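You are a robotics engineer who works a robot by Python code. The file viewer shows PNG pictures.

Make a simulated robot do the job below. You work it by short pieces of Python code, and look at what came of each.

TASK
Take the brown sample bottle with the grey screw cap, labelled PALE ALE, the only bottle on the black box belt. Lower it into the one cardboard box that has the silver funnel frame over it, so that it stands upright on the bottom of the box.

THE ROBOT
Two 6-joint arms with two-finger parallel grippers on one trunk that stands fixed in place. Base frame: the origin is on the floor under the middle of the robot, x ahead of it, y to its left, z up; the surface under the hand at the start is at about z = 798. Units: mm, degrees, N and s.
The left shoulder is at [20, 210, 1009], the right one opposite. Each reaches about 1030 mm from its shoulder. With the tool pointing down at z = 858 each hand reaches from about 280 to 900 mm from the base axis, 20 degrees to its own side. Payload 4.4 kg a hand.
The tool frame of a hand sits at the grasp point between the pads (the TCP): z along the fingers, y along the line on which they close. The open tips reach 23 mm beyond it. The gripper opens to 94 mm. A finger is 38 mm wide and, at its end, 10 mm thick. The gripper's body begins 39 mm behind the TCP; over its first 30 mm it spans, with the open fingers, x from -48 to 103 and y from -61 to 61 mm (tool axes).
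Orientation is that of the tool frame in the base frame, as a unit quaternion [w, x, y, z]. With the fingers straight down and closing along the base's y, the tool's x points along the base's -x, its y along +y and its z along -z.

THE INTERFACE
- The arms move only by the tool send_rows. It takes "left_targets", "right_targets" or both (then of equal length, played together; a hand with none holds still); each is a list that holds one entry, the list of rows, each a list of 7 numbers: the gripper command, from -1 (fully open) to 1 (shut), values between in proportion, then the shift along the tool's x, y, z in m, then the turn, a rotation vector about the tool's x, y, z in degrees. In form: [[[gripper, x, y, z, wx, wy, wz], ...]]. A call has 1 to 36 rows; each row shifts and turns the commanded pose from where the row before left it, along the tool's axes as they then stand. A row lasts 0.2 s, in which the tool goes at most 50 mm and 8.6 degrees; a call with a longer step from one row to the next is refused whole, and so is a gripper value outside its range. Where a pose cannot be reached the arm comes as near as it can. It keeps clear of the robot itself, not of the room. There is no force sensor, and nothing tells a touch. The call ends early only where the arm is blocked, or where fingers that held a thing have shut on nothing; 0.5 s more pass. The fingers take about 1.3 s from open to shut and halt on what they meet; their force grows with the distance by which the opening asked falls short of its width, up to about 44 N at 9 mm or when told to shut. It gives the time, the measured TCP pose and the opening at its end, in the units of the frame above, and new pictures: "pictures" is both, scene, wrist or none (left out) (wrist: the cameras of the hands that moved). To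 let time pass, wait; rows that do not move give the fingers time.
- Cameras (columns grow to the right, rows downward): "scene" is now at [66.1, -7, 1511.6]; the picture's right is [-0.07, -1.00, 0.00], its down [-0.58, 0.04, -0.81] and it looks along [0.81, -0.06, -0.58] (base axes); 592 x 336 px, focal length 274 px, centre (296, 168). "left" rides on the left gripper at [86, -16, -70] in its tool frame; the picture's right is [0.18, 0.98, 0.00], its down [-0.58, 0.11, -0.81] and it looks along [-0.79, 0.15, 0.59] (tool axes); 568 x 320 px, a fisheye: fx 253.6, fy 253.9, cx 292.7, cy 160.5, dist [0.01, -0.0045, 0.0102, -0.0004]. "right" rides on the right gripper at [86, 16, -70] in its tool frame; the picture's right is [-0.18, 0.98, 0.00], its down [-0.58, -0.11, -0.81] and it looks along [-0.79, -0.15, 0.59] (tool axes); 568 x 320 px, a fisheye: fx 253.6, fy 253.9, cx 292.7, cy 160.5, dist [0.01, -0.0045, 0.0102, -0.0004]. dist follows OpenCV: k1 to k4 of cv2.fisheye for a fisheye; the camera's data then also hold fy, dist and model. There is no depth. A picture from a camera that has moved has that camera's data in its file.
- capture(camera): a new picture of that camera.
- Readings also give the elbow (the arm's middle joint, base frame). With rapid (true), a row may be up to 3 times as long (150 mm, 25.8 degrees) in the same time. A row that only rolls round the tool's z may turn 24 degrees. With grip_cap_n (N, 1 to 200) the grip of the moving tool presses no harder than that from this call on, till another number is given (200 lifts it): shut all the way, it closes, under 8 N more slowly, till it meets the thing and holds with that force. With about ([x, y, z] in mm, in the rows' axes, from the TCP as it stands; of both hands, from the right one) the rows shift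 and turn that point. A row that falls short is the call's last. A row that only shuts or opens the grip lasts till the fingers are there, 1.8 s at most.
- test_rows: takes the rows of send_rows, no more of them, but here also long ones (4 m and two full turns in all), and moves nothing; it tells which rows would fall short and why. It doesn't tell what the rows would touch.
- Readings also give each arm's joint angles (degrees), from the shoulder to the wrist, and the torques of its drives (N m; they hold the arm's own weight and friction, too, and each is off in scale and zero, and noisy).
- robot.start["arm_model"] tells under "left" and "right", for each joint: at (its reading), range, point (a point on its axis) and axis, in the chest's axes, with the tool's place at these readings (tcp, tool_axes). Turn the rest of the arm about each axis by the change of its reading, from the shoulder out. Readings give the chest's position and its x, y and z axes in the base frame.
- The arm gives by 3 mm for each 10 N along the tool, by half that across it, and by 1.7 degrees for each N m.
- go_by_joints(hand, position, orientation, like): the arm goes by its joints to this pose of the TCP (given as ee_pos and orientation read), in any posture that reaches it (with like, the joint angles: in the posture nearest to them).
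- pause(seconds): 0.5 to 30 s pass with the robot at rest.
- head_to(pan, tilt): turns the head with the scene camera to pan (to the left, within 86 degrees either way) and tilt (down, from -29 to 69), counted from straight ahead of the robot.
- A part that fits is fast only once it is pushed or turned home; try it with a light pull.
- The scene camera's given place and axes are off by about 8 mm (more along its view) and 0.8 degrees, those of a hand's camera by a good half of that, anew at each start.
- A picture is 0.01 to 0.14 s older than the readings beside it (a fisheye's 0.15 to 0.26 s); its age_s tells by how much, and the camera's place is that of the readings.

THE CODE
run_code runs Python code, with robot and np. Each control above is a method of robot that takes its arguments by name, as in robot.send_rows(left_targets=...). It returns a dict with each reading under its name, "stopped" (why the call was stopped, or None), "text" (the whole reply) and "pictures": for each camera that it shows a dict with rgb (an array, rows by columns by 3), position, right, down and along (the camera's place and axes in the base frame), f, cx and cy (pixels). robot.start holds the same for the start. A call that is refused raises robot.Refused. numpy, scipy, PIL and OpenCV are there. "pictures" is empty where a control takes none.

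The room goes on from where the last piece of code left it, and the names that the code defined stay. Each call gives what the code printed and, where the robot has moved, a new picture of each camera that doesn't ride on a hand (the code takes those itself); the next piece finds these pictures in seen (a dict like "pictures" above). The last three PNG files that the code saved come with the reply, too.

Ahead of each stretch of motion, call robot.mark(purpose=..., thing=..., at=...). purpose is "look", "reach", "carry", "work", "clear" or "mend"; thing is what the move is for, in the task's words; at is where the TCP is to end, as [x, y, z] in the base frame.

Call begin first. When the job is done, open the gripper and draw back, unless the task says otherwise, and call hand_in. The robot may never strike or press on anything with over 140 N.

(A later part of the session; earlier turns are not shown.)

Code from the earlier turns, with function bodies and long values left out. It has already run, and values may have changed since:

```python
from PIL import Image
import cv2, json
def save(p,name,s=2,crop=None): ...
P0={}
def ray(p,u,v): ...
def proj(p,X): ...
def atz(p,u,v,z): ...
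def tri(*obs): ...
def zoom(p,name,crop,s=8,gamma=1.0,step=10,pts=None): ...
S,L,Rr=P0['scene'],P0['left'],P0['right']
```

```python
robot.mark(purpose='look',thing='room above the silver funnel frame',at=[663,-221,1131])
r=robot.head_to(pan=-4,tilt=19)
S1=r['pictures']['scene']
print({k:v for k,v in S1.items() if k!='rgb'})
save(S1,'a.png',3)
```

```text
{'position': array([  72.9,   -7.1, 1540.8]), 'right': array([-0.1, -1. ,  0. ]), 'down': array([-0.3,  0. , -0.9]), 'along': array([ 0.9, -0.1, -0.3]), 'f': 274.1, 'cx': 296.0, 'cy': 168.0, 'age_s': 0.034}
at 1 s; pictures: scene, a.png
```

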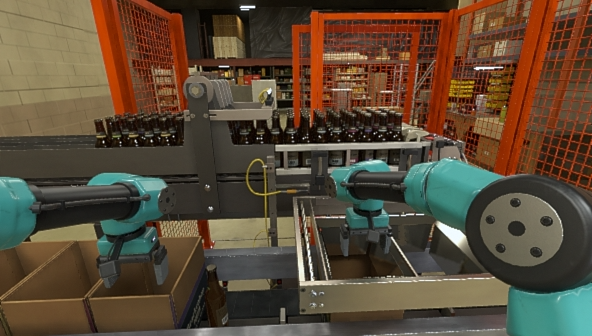

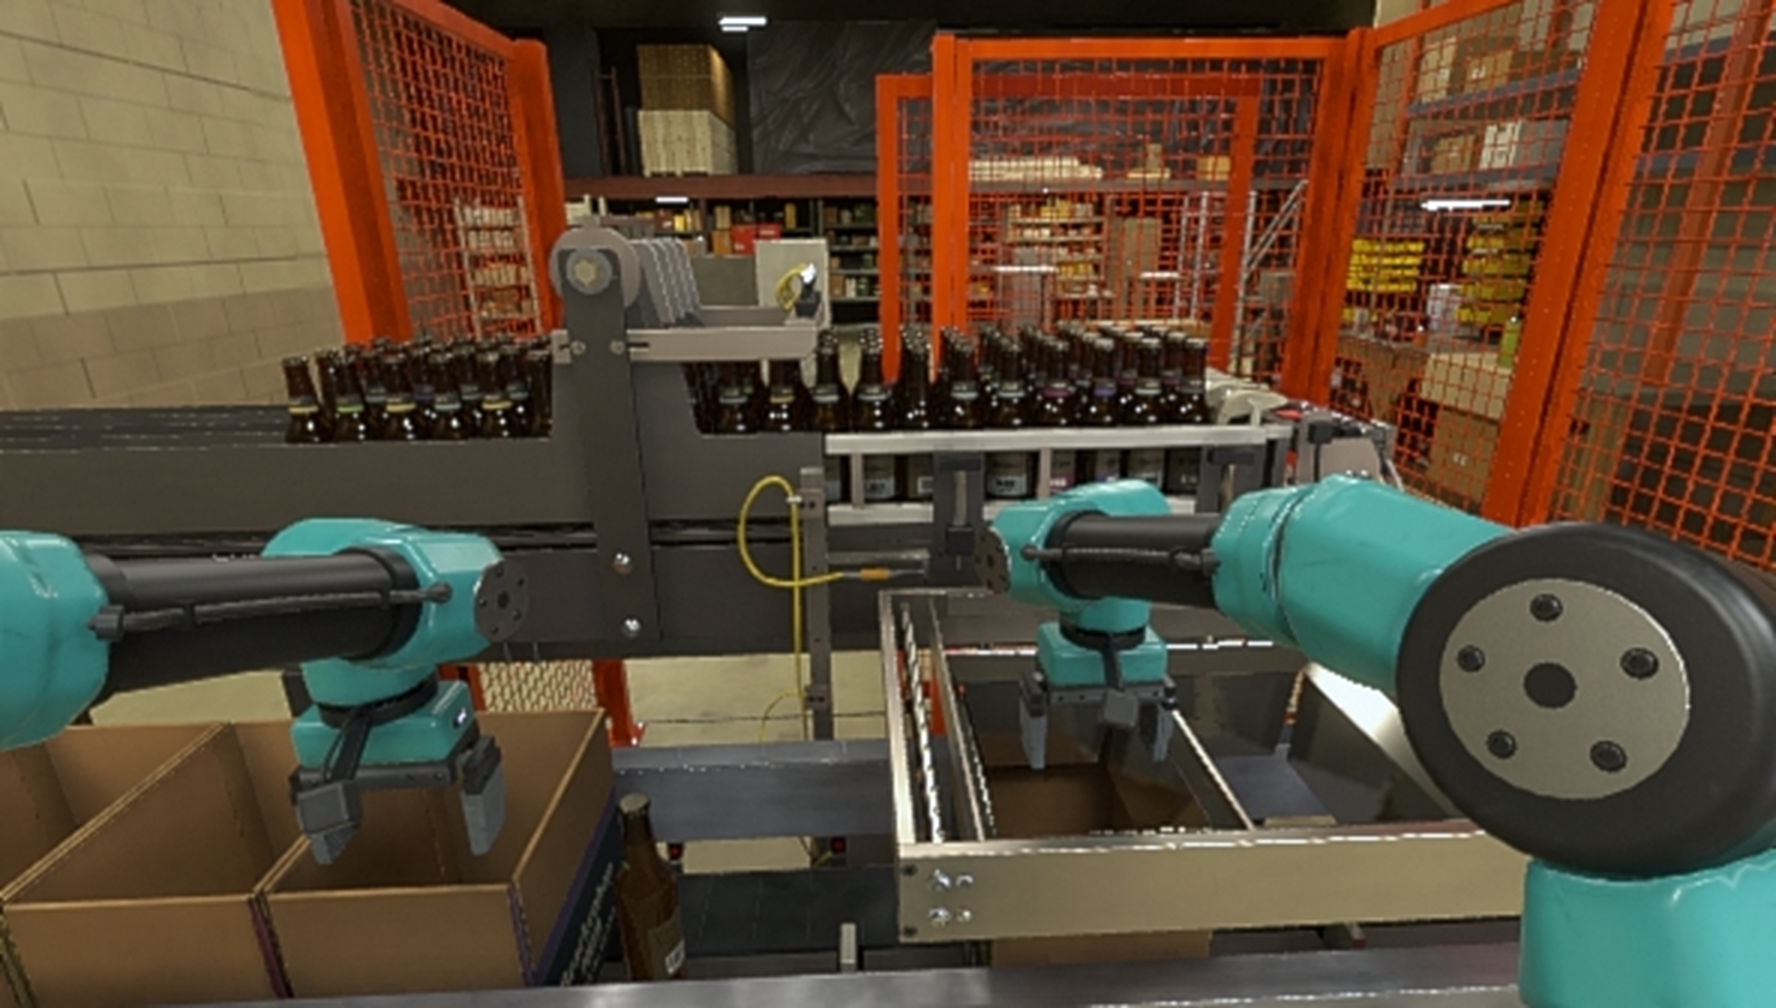

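```python
from scipy.spatial.transform import Rotation as Rot, Slerp
from scipy.optimize import least_squares
AM=robot.start['arm_model'];CH=np.array([0,0,1009.])
def fk(h,q):
    m=AM[h];R=np.eye(3);t=np.zeros(3);pts=[]
    for i in range(7):
        p=np.array(m['point'][i]);a=np.array(m['axis'][i])
        pts.append(R@p+t+CH)
        if np.linalg.norm(a)>0:
            Ri=Rot.from_rotvec(a/np.linalg.norm(a)*np.radians(q[i]-m['at'][i])).as_matrix()
            t=t+R@(p-Ri@p);R=R@Ri
    return R@np.array(m['tcp'])+t+CH,R@np.array(m['tool_axes']).T,np.array(pts)
idx=[0,1,3,4,5,6]
def ik(h,X,Rm,q0=None):
    m=AM[h];q0=np.array(m['at'] if q0 is None else q0,float)
    rg=np.array(m['range'])[idx]
    def f(x):
        q=np.zeros(7);q[idx]=x;p,R,_=fk(h,q)
        return np.r_[p-X,300*Rot.from_matrix(R.T@Rm).as_rotvec()]
    s=least_squares(f,np.clip(q0[idx],rg[:,0]+.01,rg[:,1]-.01),bounds=(rg[:,0],rg[:,1]))
    q=np.zeros(7);q[idx]=s.x;return q,np.linalg.norm(s.fun)
RD=np.diag([-1.,1,-1])
def ori(yaw,tilt): return Rot.from_euler('z',yaw,degrees=True).as_matrix()@Rot.from_euler('y',-tilt,degrees=True).as_matrix()@RD
for tilt in (0,10,15,20):
    print('tilt',tilt)
    for X,yaw in (([730,195,1010],0),([730,195,1010],25),([720,185,1100],25),([680,60,1250],15),([660,10,1370],10),([670,-100,1375],0),([700,-222,1375],0),([740,-222,1300],0),([760,-222,1010],0)):
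        q,e=ik('right',np.array(X),ori(yaw,tilt));p,R,pts=fk('right',q)
        print(X,yaw,q,round(e,1),'elbow',pts[3],'wrist',pts[5])
```

```text
tilt 0
[730, 195, 1010] 0 [-36.5  74.7   0.   33.1 -16.1  84.7  39.8] 0.0 elbow [ 391.2   19.8 1181.9] wrist [ 730.  195. 1187.]
[730, 195, 1010] 25 [-36.5  74.7   0.   33.1 -16.1  84.7  14.8] 0.0 elbow [ 391.2   19.8 1181.9] wrist [ 730.  195. 1187.]
[720, 185, 1100] 25 [-38.1  75.6   0.   17.6 -15.9  99.2  12.3] 0.0 elbow [ 384.4   32.5 1178.9] wrist [ 720.  185. 1277.]
[680, 60, 1250] 15 [-36.1  52.2   0.   40.2 -16.3  99.4  20. ] 0.0 elbow [ 338.8  -78.9 1327.6] wrist [ 680.   60. 1427.]
[660, 10, 1370] 10 [-36.7  51.1   0.   23.3 -18.4 115.   20. ] 17.4 elbow [ 332.3  -80.4 1334.7] wrist [ 644.5    4.9 1537. ]
[670, -100, 1375] 0 [-29.5  45.9   0.   26.9 -19.7 115.   22.1] 9.8 elbow [ 337.2 -142.8 1348.5] wrist [ 661.2 -101.4 1546.3]
[700, -222, 1375] 0 [-20.1  44.9   0.   23.3 -21.9 115.   10.9] 21.9 elbow [ 357.3 -197.7 1335.1] wrist [ 679.5 -221.3 1539.4]
[740, -222, 1300] 0 [-16.9  53.8   0.   15.  -21.5 114.8   8.3] 9.4 elbow [ 404.1 -183.2 1277.4] wrist [ 730.5 -221.7 1472.4]
[760, -222, 1010] 0 [ -8.9  48.6   0.   68.2 -21.4  67.9  17.9] 0.0 elbow [ 393.3 -250.2 1290.6] wrist [ 760. -222. 1187.]
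tilt 10
[730, 195, 1010] 0 [-37.5  67.6   0.   50.8 -23.8  67.7  46.1] 0.0 elbow [ 375.2   -1.7 1234.6] wrist [ 699.3  195.  1184.3]
[730, 195, 1010] 25 [-36.8  66.6   0.   51.6 -19.9  65.3  19.2] 0.0 elbow [ 376.4   -9.6 1239.8] wrist [ 702.1  182.  1184.3]
[720, 185, 1100] 25 [-38.5  62.8   0.   46.  -18.6  74.7  17.4] 0.0 elbow [ 360.   -16.2 1268.4] wrist [ 692.1  172.  1274.3]
[680, 60, 1250] 15 [-36.8  45.3   0.   54.6 -19.8  83.2  23. ] 0.0 elbow [ 309.3 -109.3 1364.7] wrist [ 650.3   52.  1424.3]
[660, 10, 1370] 10 [-37.5  46.6   0.   32.1 -21.1 103.6  21.2] 0.0 elbow [ 311.8  -99.3 1359.7] wrist [ 629.7    4.7 1544.3]
[670, -100, 1375] 0 [-30.4  39.3   0.   40.3 -22.7 100.9  24.4] 0.0 elbow [ 302.8 -168.7 1381.4] wrist [ 639.3 -100.  1549.3]
[700, -222, 1375] 0 [-20.5  42.7   0.   26.6 -23.2 106.6  11.2] 0.0 elbow [ 344.9 -203.8 1347.6] wrist [ 669.3 -222.  1549.3]
[740, -222, 1300] 0 [-17.4  42.6   0.   38.4 -22.   94.7  13. ] 0.0 elbow [ 350.7 -220.5 1341.8] wrist [ 709.3 -222.  1474.3]
[760, -222, 1010] 0 [ -9.   44.4   0.   78.  -26.7  53.5  22.5] 0.0 elbow [ 371.8 -262.1 1315.2] wrist [ 729.3 -222.  1184.3]
tilt 15
[730, 195, 1010] 0 [-37.9  65.1   0.   57.6 -28.8  60.6  50.4] 0.0 elbow [ 368.2   -9.5 1251.9] wrist [ 684.2  195.  1181. ]
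[730, 195, 1010] 25 [-36.9  63.8   0.   58.5 -22.7  56.8  22. ] 0.0 elbow [ 369.9  -20.9 1258.5] wrist [ 688.5  175.6 1181. ]
[720, 185, 1100] 25 [-38.7  59.5   0.   53.6 -20.8  65.9  19.7] 0.0 elbow [ 350.9  -30.1 1289.3] wrist [ 678.5  165.6 1271. ]
[680, 60, 1250] 15 [-37.1  42.5   0.   60.6 -22.1  75.6  24.8] 0.0 elbow [ 296.2 -122.2 1378.2] wrist [ 635.8   48.1 1421. ]
[660, 10, 1370] 10 [-38.   41.8   0.   42.4 -22.7  94.1  23.3] 0.0 elbow [ 289.7 -122.3 1383.1] wrist [ 614.9    2.  1541. ]
[670, -100, 1375] 0 [-30.9  35.6   0.   48.2 -24.7  92.7  26.3] 0.0 elbow [ 281.8 -184.6 1397.7] wrist [ 624.2 -100.  1546. ]
[700, -222, 1375] 0 [-20.9  36.6   0.   39.3 -23.8  95.8  14. ] 0.0 elbow [ 311.3 -225.7 1376.7] wrist [ 654.2 -222.  1546. ]
[740, -222, 1300] 0 [-17.7  38.5   0.   47.1 -23.3  85.7  15. ] 0.0 elbow [ 327.7 -234.3 1362.5] wrist [ 694.2 -222.  1471. ]
[760, -222, 1010] 0 [ -8.9  42.5   0.   82.7 -30.5  46.3  26. ] 0.0 elbow [ 362.1 -267.9 1325. ] wrist [ 714.2 -222.  1181. ]
tilt 20
[730, 195, 1010] 0 [-38.2  63.1   0.   63.7 -34.9  54.2  55.7] 0.0 elbow [ 362.2  -16.7 1265.8] wrist [ 669.5  195.  1176.3]
[730, 195, 1010] 25 [-36.9  61.5   0.   64.8 -26.5  48.7  25.5] 0.0 elbow [ 364.   -31.  1273.7] wrist [ 675.1  169.4 1176.3]
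[720, 185, 1100] 25 [-38.8  56.8   0.   60.2 -23.7  57.7  22.4] 0.0 elbow [ 342.7  -42.3 1305.9] wrist [ 665.1  159.4 1266.3]
[680, 60, 1250] 15 [-37.3  40.1   0.   66.2 -24.8  68.3  27.1] 0.0 elbow [ 284.2 -134.  1389.5] wrist [ 621.5   44.3 1416.3]
[660, 10, 1370] 10 [-38.3  38.1   0.   50.2 -24.8  85.8  25.4] 0.0 elbow [ 271.7 -140.1 1399. ] wrist [ 600.4   -0.5 1536.3]
[670, -100, 1375] 0 [-31.4  32.4   0.   55.1 -27.   85.1  28.3] 0.0 elbow [ 263.5 -198.1 1410.1] wrist [ 609.5 -100.  1541.3]
[700, -222, 1375] 0 [-21.1  32.6   0.   47.8 -25.1  87.   16.1] 0.0 elbow [ 286.9 -240.3 1393.8] wrist [ 639.5 -222.  1541.3]
[740, -222, 1300] 0 [-17.9  35.1   0.   54.2 -24.9  77.5  16.9] 0.0 elbow [ 308.  -245.5 1377.8] wrist [ 679.5 -222.  1466.3]
[760, -222, 1010] 0 [ -8.7  40.9   0.   87.5 -35.8  39.2  30.8] 0.0 elbow [ 353.1 -273.9 1333.3] wrist [ 699.5 -222.  1176.3]
at 1 s; pictures: none, as the robot has not moved
```

```python
print('left cap',atz(S1,166.7,199.7,1329),atz(S,160,104,1329),'right cap',atz(S1,331,187,1308),atz(S,329,91,1308))
print('left far end',atz(S1,90,183,1329))
o,d=ray(S1,166.7,186);o,d2=ray(S1,166.7,214);print('diam',np.linalg.norm(d-d2)*np.linalg.norm(atz(S1,166.7,199.7,1329)-o))
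def Rq(q): return Rot.from_quat([q[1],q[2],q[3],q[0]]).as_matrix()
def rows_from(p0,R0,poses,g):
    rows=[];p=np.array(p0,float);R=R0
    gs=np.broadcast_to(g,(len(poses),))
    for (X,Rm),gi in zip(poses,gs):
        rows.append([float(gi)]+list(map(float,R.T@(np.array(X)-p)/1000))+list(map(float,Rot.from_matrix(R.T@Rm).as_rotvec(degrees=True))))
        p=np.array(X,float);R=Rm
    return rows
p0=np.array(r['right_ee_pos']);R0=Rq(r['right_orientation'])
for yaw in (0,15,25):
    poses=[([675,-200,1200],ori(0,4)),([710,0,1200],ori(yaw/2,10)),([720,170,1130],ori(yaw,12)),([730,195,1070],ori(yaw,12)),([730,195,1010],ori(yaw,12)),([730,180,1100],ori(yaw,12)),([700,80,1280],ori(yaw/2,12)),([670,20,1375],ori(0,12)),([700,-222,1375],ori(0,12)),([770,-222,1200],ori(0,12)),([770,-222,1010],ori(0,12))]
    print(yaw,robot.test_rows(right_targets=[rows_from(p0,R0,poses,-1)])['text'])
```

```text
left cap [ 531.2  192.1 1329. ] [ 525.   191.6 1329. ] right cap [ 617.6 -121.1 1308. ] [ 623.7 -117.5 1308. ]
left far end [ 623.4  379.1 1329. ]
diam 49.54308890767123
0 right hand would fall short: row 3, 4, 5, 6, 7, 8 (row 3: the arm would meet the other arm; short by 19.0 mm and 0.0 degrees; another posture of the arm reaches the last pose)
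15 right hand would fall short: row 3, 4, 5 (row 3: the arm would meet the other arm; short by 7.0 mm and 0.0 degrees; another posture of the arm reaches the last pose)
25 right hand would fall short: row 5 (row 5: the arm would meet the other arm; short by 28.0 mm and 0.0 degrees; another posture of the arm reaches the last pose)
at 1 s; pictures: scene
```

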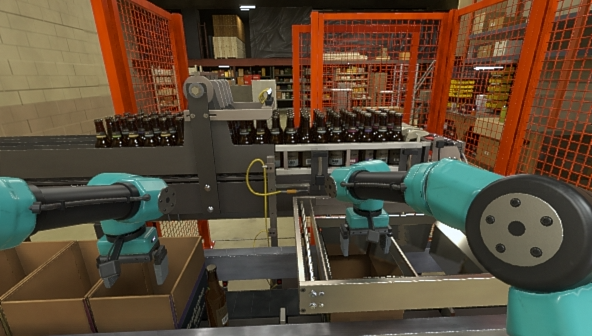

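```python
from scipy.interpolate import PchipInterpolator, BSpline
def path(ctrl,Ra,Rb,vmax=42,ramp=3,k=3):
    c=np.array(ctrl,float);k=min(k,len(c)-1)
    kn=np.r_[[0]*k,np.linspace(0,1,len(c)-k+1),[1]*k]
    u=np.linspace(0,1,800);P=BSpline(kn,c,k)(u)
    s=np.r_[0,np.cumsum(np.linalg.norm(np.diff(P,axis=0),axis=1))]
    n=1
    while True:
        i=np.arange(n);w=np.minimum(1,np.minimum(i+1,n-i)/ramp)
        if w.sum()*vmax>=s[-1]:break
        n+=1
    f=np.cumsum(w)/w.sum()
    sl=Slerp([0,1],Rot.from_matrix([Ra,Rb]))
    return [(np.array([np.interp(fi*s[-1],s,P[:,j]) for j in range(3)]),sl(min(fi,1)).as_matrix()) for fi in f]
print('box far corner',atz(S,198.5,147.5,1040),atz(S,175.5,197.5,1040))
RG=ori(0,12)
pr=path([p0,[665,-221,1215],[690,-80,1215],[705,60,1210],[712,190,1180],[714,192,1100]],R0,RG)
n=len(pr);print(n,np.array([x for x,_ in pr]))
pl0=np.array(r['left_ee_pos']);Rl0=Rq(r['left_orientation'])
f=np.clip(np.arange(1,n+1)/9,0,1);f=f*f*(3-2*f)
pl=[(pl0+(np.array([560,480,1160])-pl0)*fi,Rl0) for fi in f]
gr=np.linspace(-1,-0.2,n+1)[1:]
rr=rows_from(p0,R0,pr,gr);rl=rows_from(pl0,Rl0,pl,-1)
t=robot.test_rows(right_targets=[rr],left_targets=[rl])['text'];print(t)
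if 'fall short' not in t:
    robot.mark(purpose='reach',thing='brown sample bottle',at=[714,192,1100])
    r=robot.send_rows(right_targets=[rr],left_targets=[rl],pictures='both');print(r['text'])
    cmd=pr[-1]
    P1={c:robot.capture(camera=c)['pictures'][c] for c in ('scene','left','right')}
    for c in P1: save(P1[c],c+'.png',3)
```

```text
box far corner [ 864.5  257.8 1040. ] [ 617.1  263.5 1040. ]
15 [[ 663.5 -220.1 1144.1]
 [ 665.2 -213.9 1169.9]
 [ 670.3 -188.2 1199.4]
 [ 676.9 -150.8 1211.7]
 [ 683.3 -111.3 1214.3]
 [ 689.2  -71.6 1213.8]
 [ 694.4  -31.9 1212.7]
 [ 698.9    8.  1210.3]
 [ 702.5   47.7 1206.3]
 [ 705.6   87.3 1200.4]
 [ 708.3  126.  1190.4]
 [ 710.7  161.  1171.2]
 [ 712.7  184.4 1139.2]
 [ 713.6  191.  1113.3]
 [ 714.   192.  1100. ]]
every row is in reach
t: 4.7
left_ee_pos: [561.5, 480.3, 1158.8]
left_orientation: [0.0, 0.0, 1.0, 0.0]
left_finger_gap: 94.2
left_joint angles: [7.9, 17.6, 0.0, 87.5, -20.7, 73.1, -2.2]
left_joint torques: [-6.99, -21.75, -0.66, -5.89, -1.76, -0.18, 0.34]
left_elbow: [198.8, 382.2, 1408.6]
right_ee_pos: [714.6, 192.7, 1100.9]
right_orientation: [0.102, -0.001, 0.995, 0.0]
right_finger_gap: 55.5
right_joint angles: [-40.1, 62.7, 0.0, 48.2, -23.9, 74.2, 45.4]
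right_joint torques: [-11.0, -33.46, -1.44, -10.15, -1.37, 0.21, 0.06]
right_elbow: [354.3, -7.4, 1273.7]
left joints allow a turn about the tool's z of: [170.0, -170.0]
right joints allow a turn about the tool's z of: [120.0, -210.0]
chest position: [0.1, 0.2, 1009.0]
chest axes: [[1.0, 0.0, 0.0], [0.0, 1.0, 0.0], [0.0, 0.0, 1.0]]
head pan, tilt: [-3.9, 18.9]
at 5 s; pictures: scene, scene.png, left.png, right.png
```

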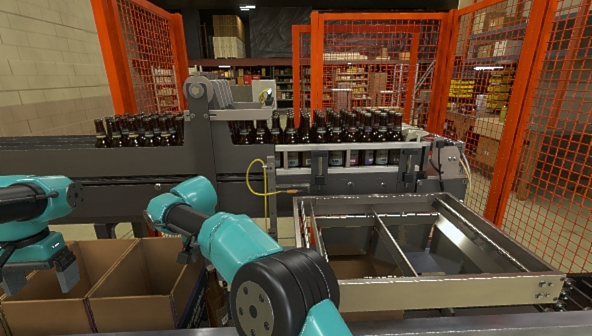

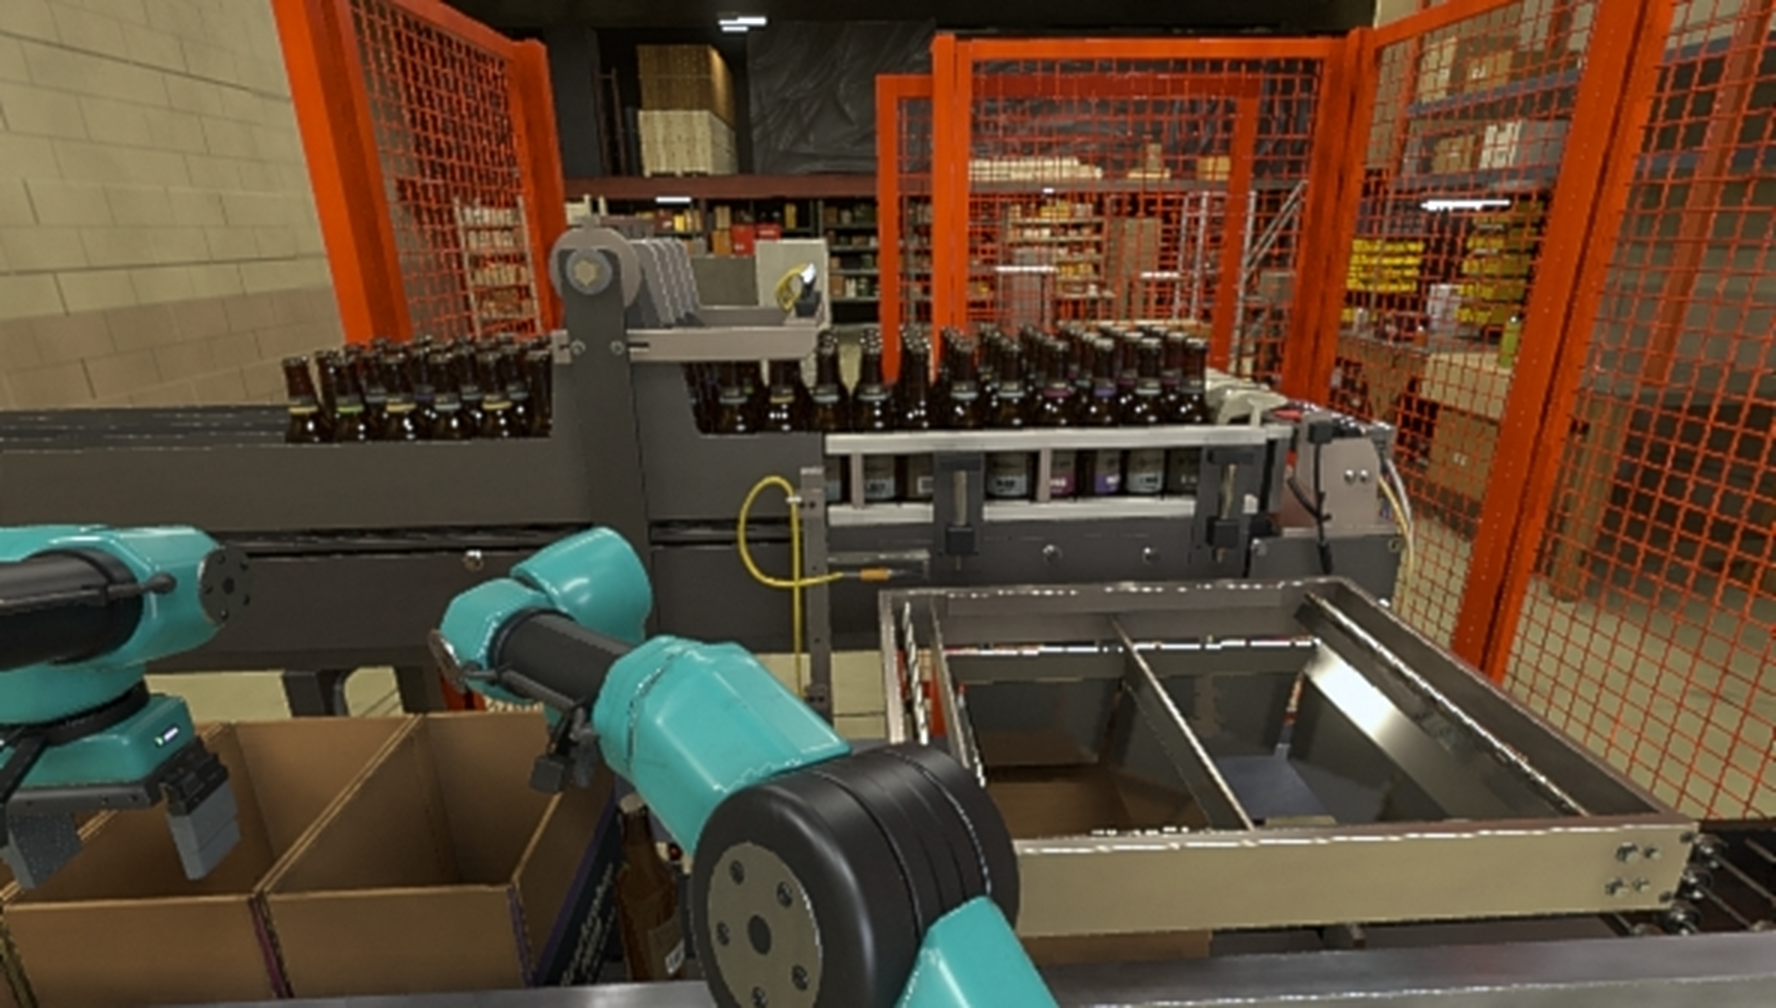

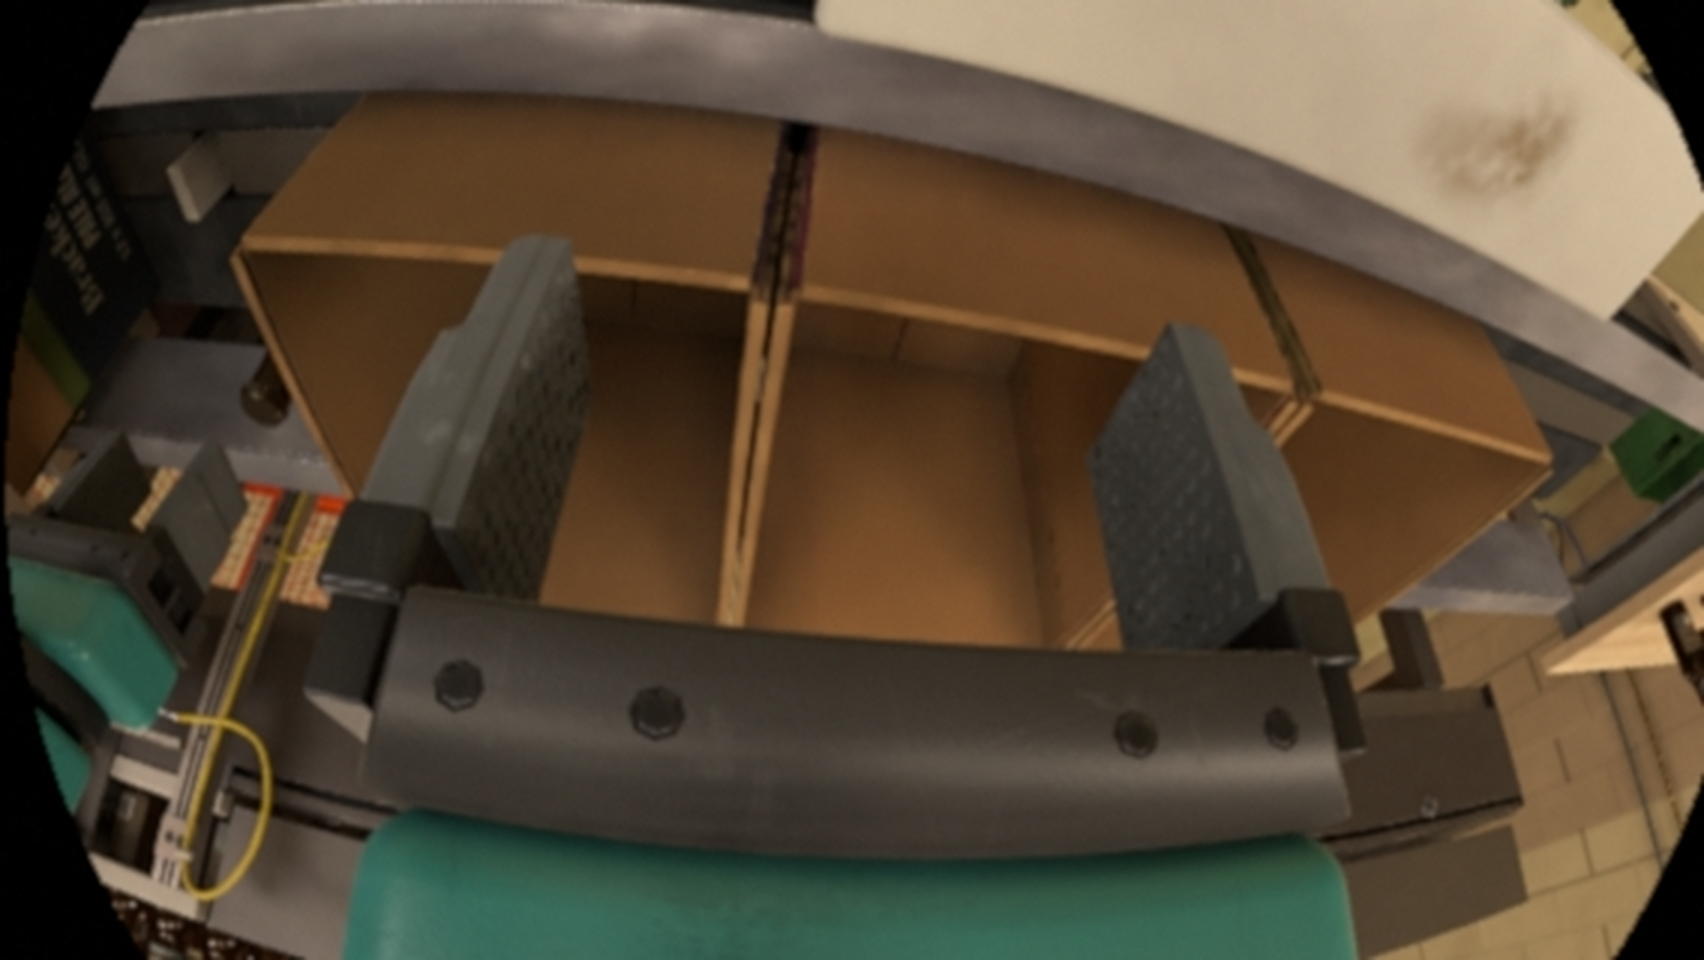

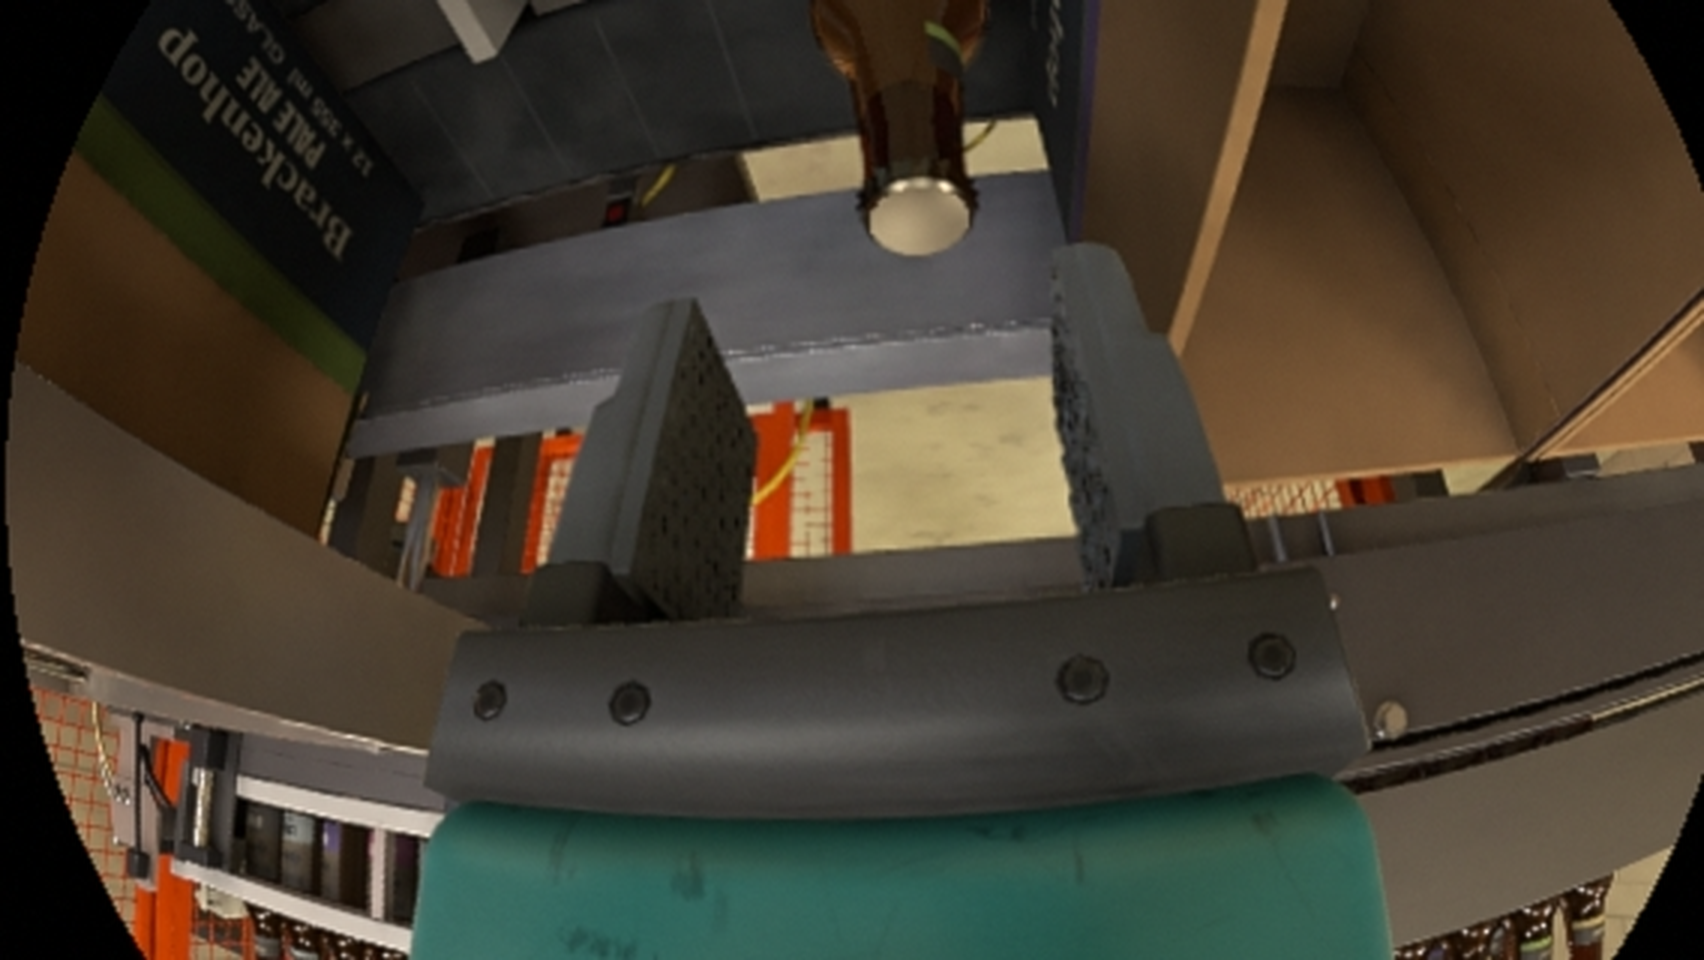

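```python
L1,R1,S2=P1['left'],P1['right'],P1['scene']
pm=np.array(r['right_ee_pos']);Rm=Rq(r['right_orientation'])
tips=[pm+Rm@np.array([x,y,23]) for x in (-19,19) for y in (-27.7,27.7)]
zoom(R1,'a.png',(200,0,400,200),6,0.6,10,tips)
zoom(L1,'b.png',(0,70,140,220),8,0.6,10,tips)
zoom(S2,'c.png',(285,185,580,325),6,0.7,10)
print(tri((R1,306.3,72.5),(L1,86.5,134)))
print(tri((R1,306.3,72.5),(L1,86.5,134),(S,212.2,175.2)))
print('corner',tri((L,233,81),(L1,80,83)))
print('green',tri((L,201.5,102.5),(R1,309,9)))
```

```text
(array([ 743.6,  198.1, 1024.5]), [1.4, 1.4])
(array([ 744.3,  196.7, 1019.9]), [4.4, 2.2, 6.0])
corner (array([ 622.7,  262.7, 1047.5]), [1.1, 1.1])
green (array([732.8, 205.5, 959.2]), [2.0, 2.0])
at 5 s; pictures: a.png, b.png, c.png
```

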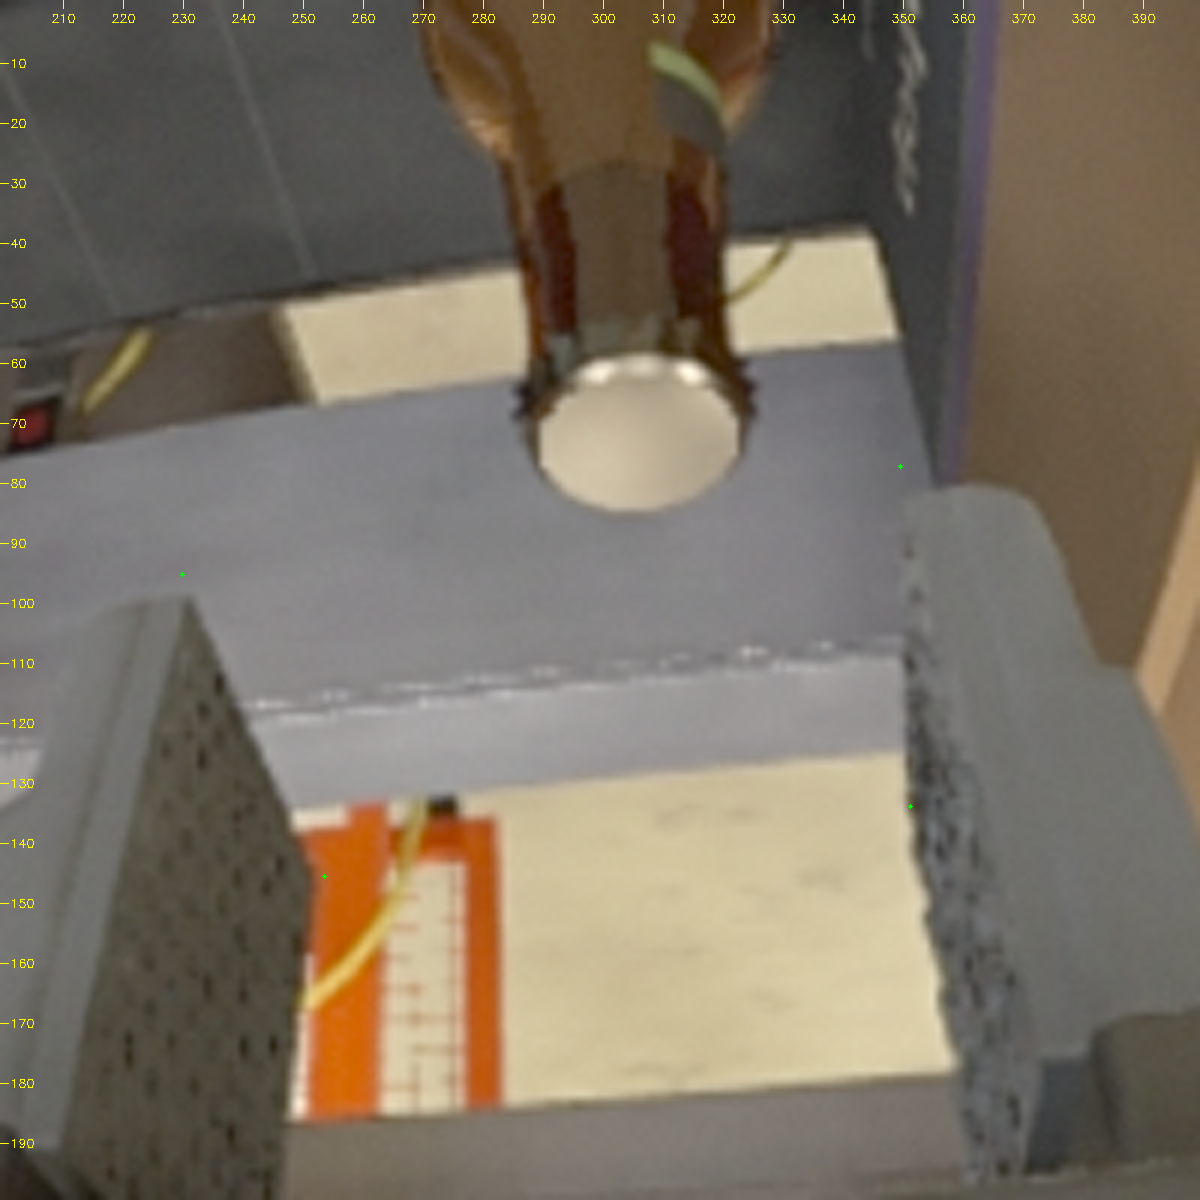

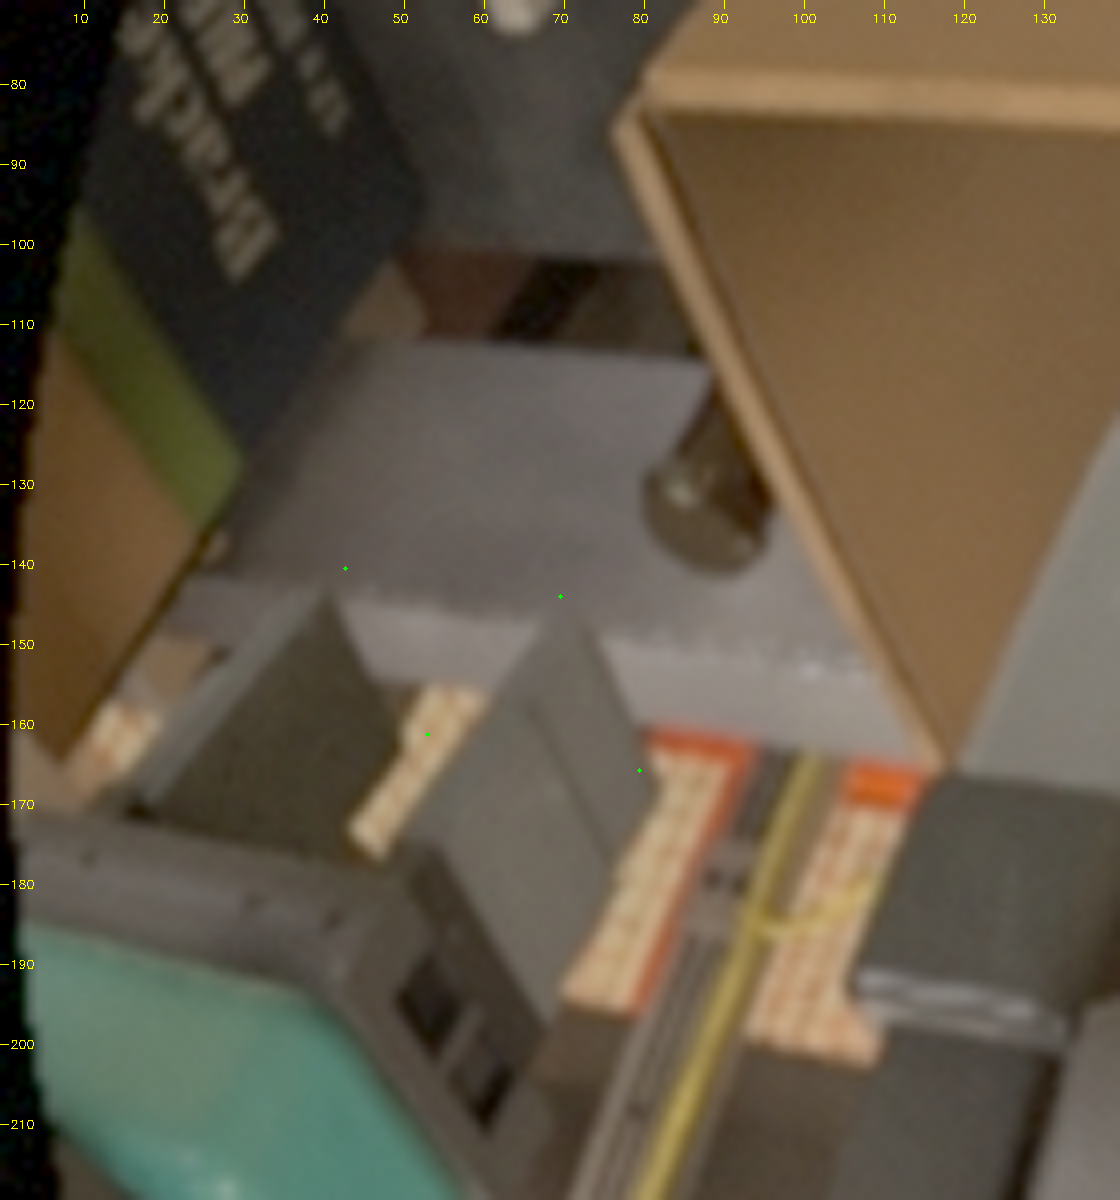

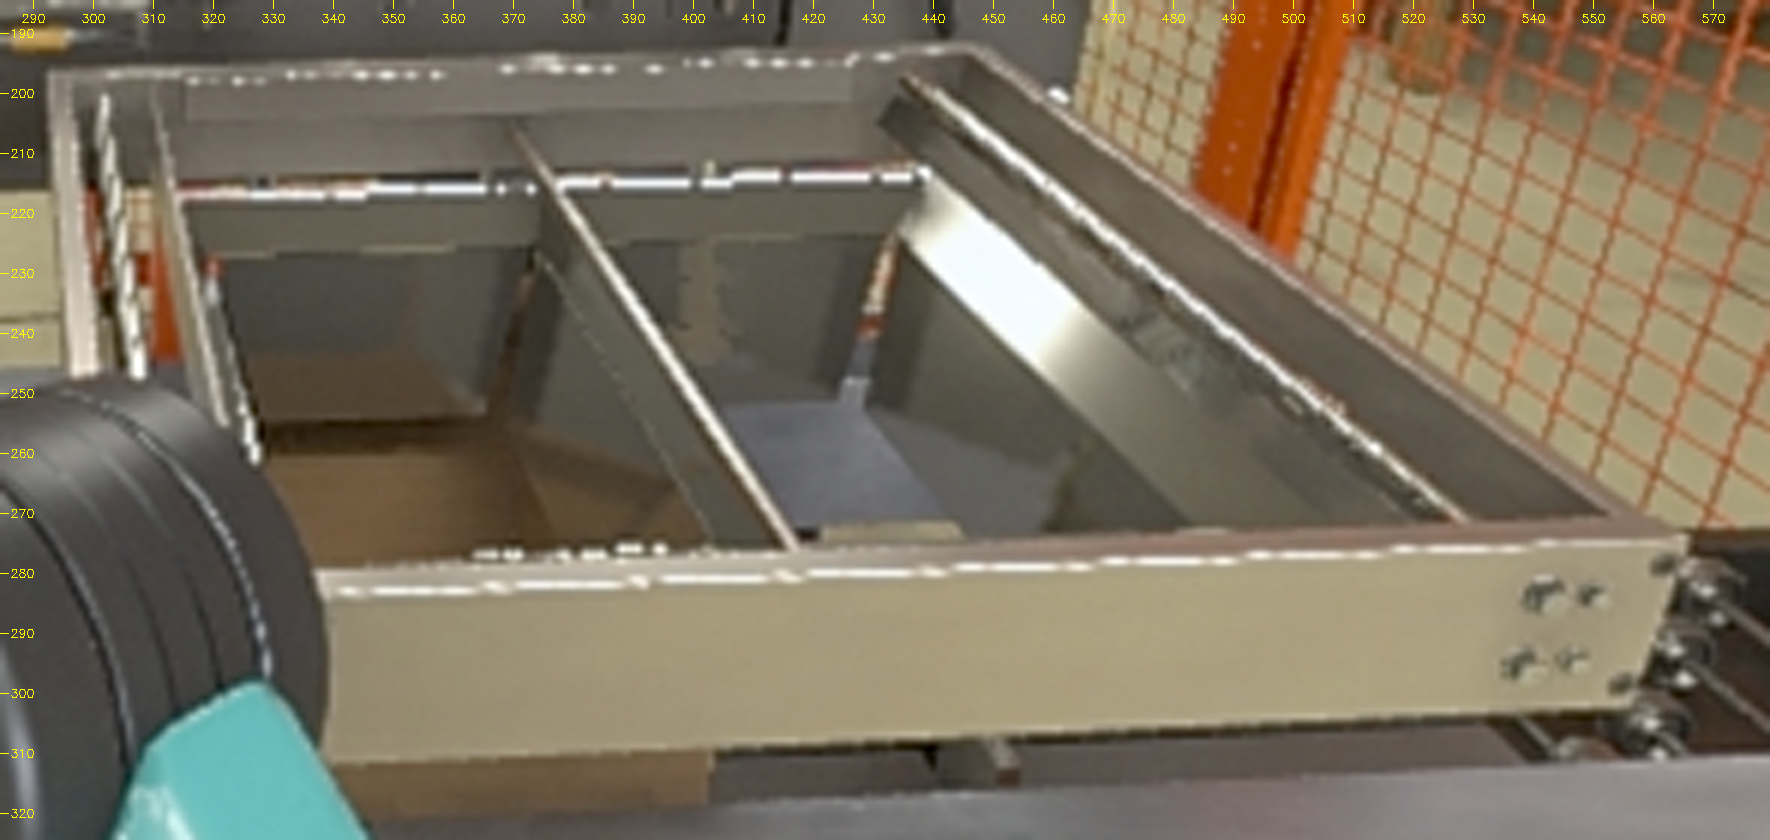

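```python
def tool_at(p,u,v,zt,pm,Rm):
    o,d=ray(p,u,v);o=Rm.T@(o-pm);d=Rm.T@d;return o+d*(zt-o[2])/d[2]
print('body',tool_at(R1,153,210,-39,pm,Rm),tool_at(R1,440,189,-39,pm,Rm))
print('body top',tool_at(R1,142,260,-55,pm,Rm),tool_at(R1,456,247,-55,pm,Rm))
print('rim',atz(R1,418,1,1045),atz(R1,390,111,1045))
print(tri((R1,306.8,70.5),(L1,88.5,131.5)))
print('far corner',tri((S,199.5,147.5),(S1,200.5,236.5)))
print('frame lower edge',[atz(R1,u,v,1055) for u,v in ((8,122),(105,180),(160,207))])
print('frame top edge',[(lambda o,d:o+d*(-47-o[1])/d[1])(*ray(R1,u,v)) for u,v in ((20,227),(80,241),(135,251))])
print('frame low edge',[(lambda o,d:o+d*(-47-o[1])/d[1])(*ray(R1,u,v)) for u,v in ((8,122),(105,180),(160,207))])
print('target box corner',tri((L,95,93),(R1,141.5,66),(L1,52.5,95)))
print('divider',[atz(S2,u,v,1110) for u,v in ((370,204),(417,276))],[atz(Rr,u,v,1110) for u,v in ((66,1),(158,143))])
print('left plate',[atz(S2,u,v,1128) for u,v in ((310,199),(321,254))],[atz(Rr,u,v,1128) for u,v in ((551,31),(469,180))])
```

```text
body [ 27.8 -41.8 -39. ] [ 25.9  44.4 -39. ]
body top [ 24.1 -44.9 -55. ] [ 22.8  45.9 -55. ]
rim [ 681.  260. 1045.] [ 774.9  256.9 1045. ]
(array([ 745.5,  198.2, 1019.2]), [2.5, 2.5])
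far corner (array([ 844.4,  245.7, 1052.3]), [2.1, 2.1])
frame lower edge [array([ 673.2,  -63.5, 1055. ]), array([ 819.8,  -69.3, 1055. ]), array([ 948.4,  -74.2, 1055. ])]
frame top edge [array([ 711.7,  -47. , 1141.1]), array([ 782.8,  -47. , 1138.7]), array([ 872.2,  -47. , 1136.3])]
frame low edge [array([ 669.7,  -47. , 1060.8]), array([ 803.4,  -47. , 1062.7]), array([ 916.4,  -47. , 1064.2])]
target box corner (array([837.7, -98.4, 834.1]), [4.7, 4.4, 1.5])
divider [array([ 920.7, -325.5, 1110. ]), array([ 558.7, -314.1, 1110. ])] [array([ 571.4, -298.7, 1110. ]), array([ 665.5, -303.1, 1110. ])]
left plate [array([ 937.9, -115.8, 1128. ]), array([ 628.6, -106.2, 1128. ])] [array([ 609.7, -110.3, 1128. ]), array([ 716. , -112.9, 1128. ])]
at 5 s; pictures: none, as the robot has not moved
```

```python
def go(ctrl,Rb,g,vmax=42,ramp=3):
    global cmd,r
    ps=path([cmd[0]]+list(ctrl),cmd[1],Rb,vmax,ramp)
    rr=rows_from(cmd[0],cmd[1],ps,g)
    t=robot.test_rows(right_targets=[rr])['text']
    if 'fall short' in t: print(t);return False
    r=robot.send_rows(right_targets=[rr]);cmd=ps[-1]
    print(len(rr),'rows',r['stopped'],r['right_ee_pos'],r['right_orientation'],r['right_finger_gap'],r['right_joint torques'],r['right_joint angles']);return True
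def snap(): return {c:robot.capture(camera=c)['pictures'][c] for c in ('scene','left','right')}
robot.mark(purpose='reach',thing='brown sample bottle',at=[743,198,1010])
go([[728,197.5,1060],[742.5,197.5,1009]],RG,-0.2,25,2)
P2=snap();save(P2['right'],'a.png',3);zoom(P2['left'],'b.png',(0,70,140,220),7,0.6,10)
```

```text
5 rows None [743.1, 198.0, 1007.6] [0.102, -0.001, 0.995, 0.0] 55.5 [-11.63, -35.49, -1.53, -9.71, -1.42, 0.06, 0.15] [-37.2, 69.3, 0.0, 47.6, -25.1, 67.7, 45.5]
at 6 s; pictures: scene, a.png, b.png
```

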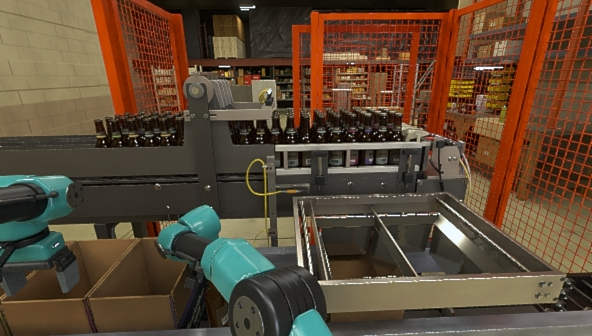

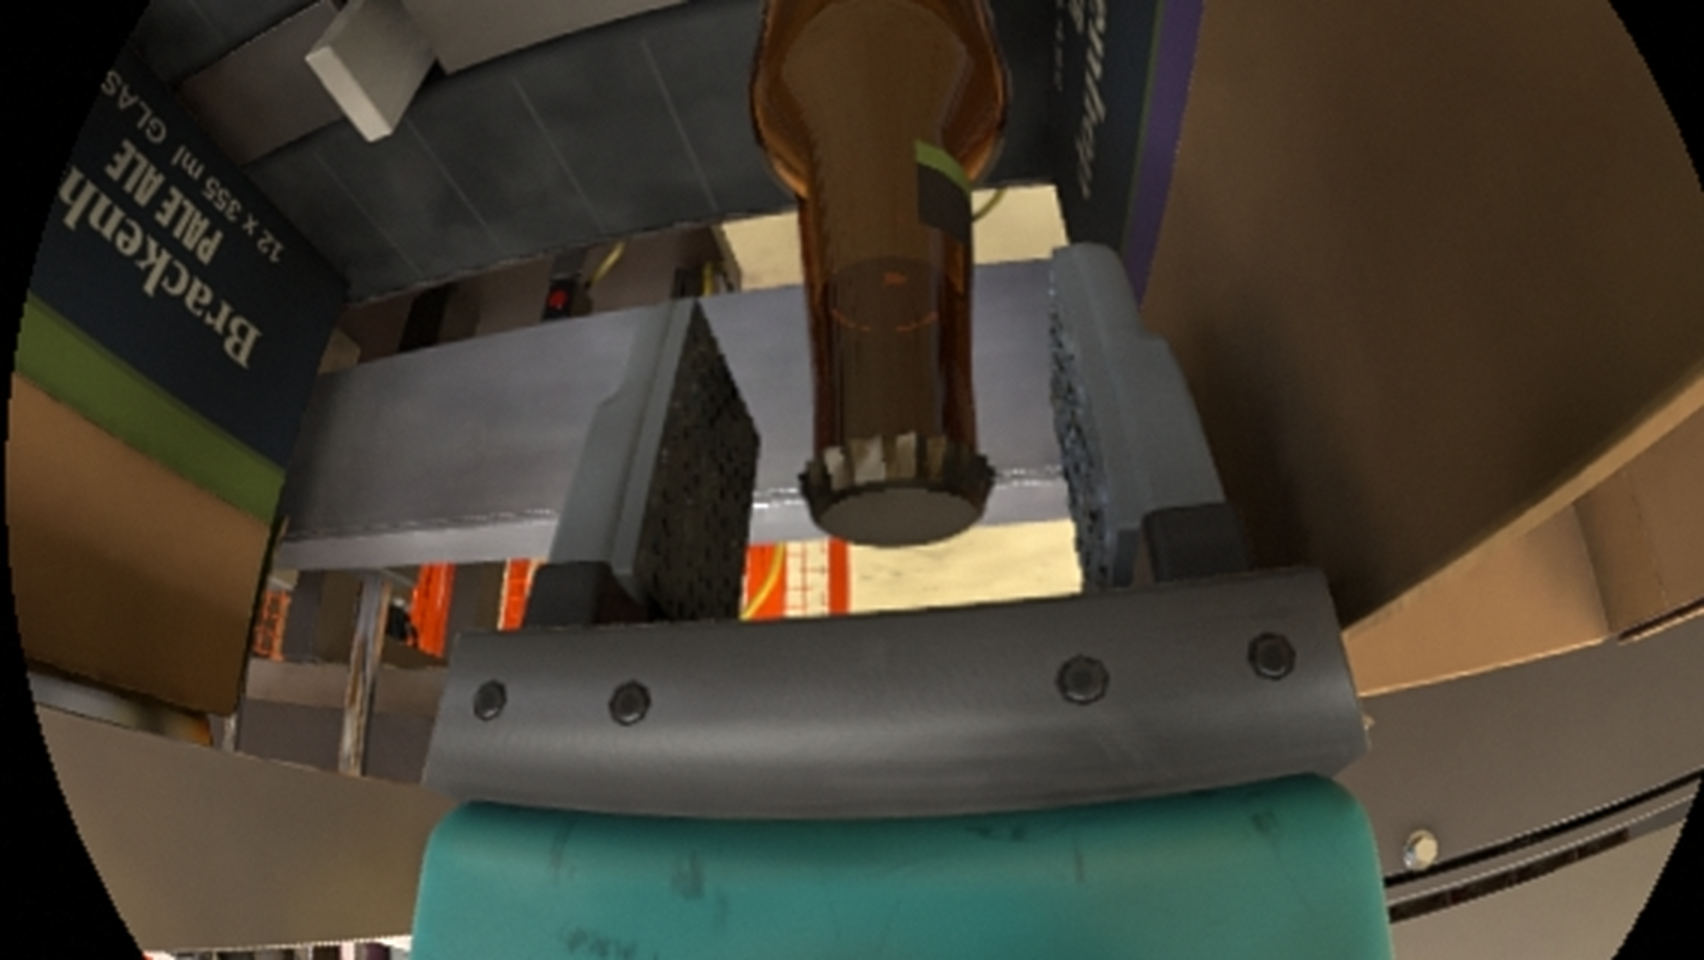

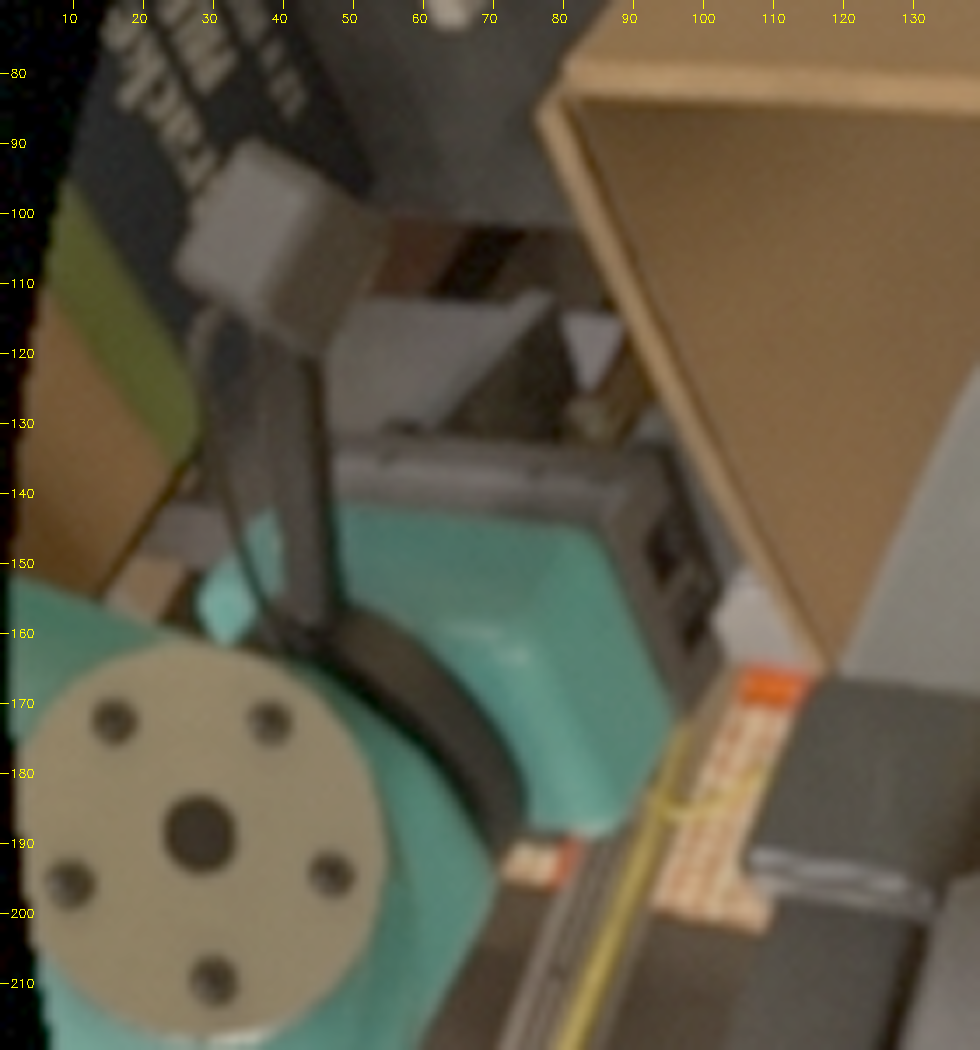

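```python
R2=P2['right'];pm=np.array(r['right_ee_pos']);Rm=Rq(r['right_orientation'])
X,e=tri((R1,306.3,72.5),(R2,298.7,171));print(X,e,Rm.T@(X-pm))
print('box corner',tri((R1,141.5,66),(R2,116,95)))
print('belt far edge',tri((R1,345,38),(R2,351.5,61.5)))
```

```text
[ 757.4  197.5 1013. ] [0.1, 0.1] [-15.1  -0.6  -2.3]
box corner (array([ 865.5, -129. ,  795.2]), [1.7, 1.7])
belt far edge (array([907. , 261.1, 792.4]), [0.6, 0.6])
at 6 s; pictures: none, as the robot has not moved
```

```python
def circ(c,rad,n=24): return [np.array(c)+rad*np.array([np.cos(a),np.sin(a),0]) for a in np.linspace(0,2*np.pi,n,endpoint=False)]
c=[756,197.5]
pts=circ(c+[1014],13.3)+circ(c+[797],30.5)+circ(c+[905],30.5)
tips=[pm+Rm@np.array([x,y,z]) for x in (-19,19) for y in (-27.7,) for z in (23,0,-20)]
zoom(P2['left'],'a.png',(50,90,130,170),12,0.6,10,circ(c+[1014],13.3)+tips)
zoom(L,'b.png',(160,20,260,160),8,0.6,10,pts)
zoom(R2,'c.png',(200,0,400,210),5,0.6,10,pts+tips)
```

```text
at 6 s; pictures: a.png, b.png, c.png
```

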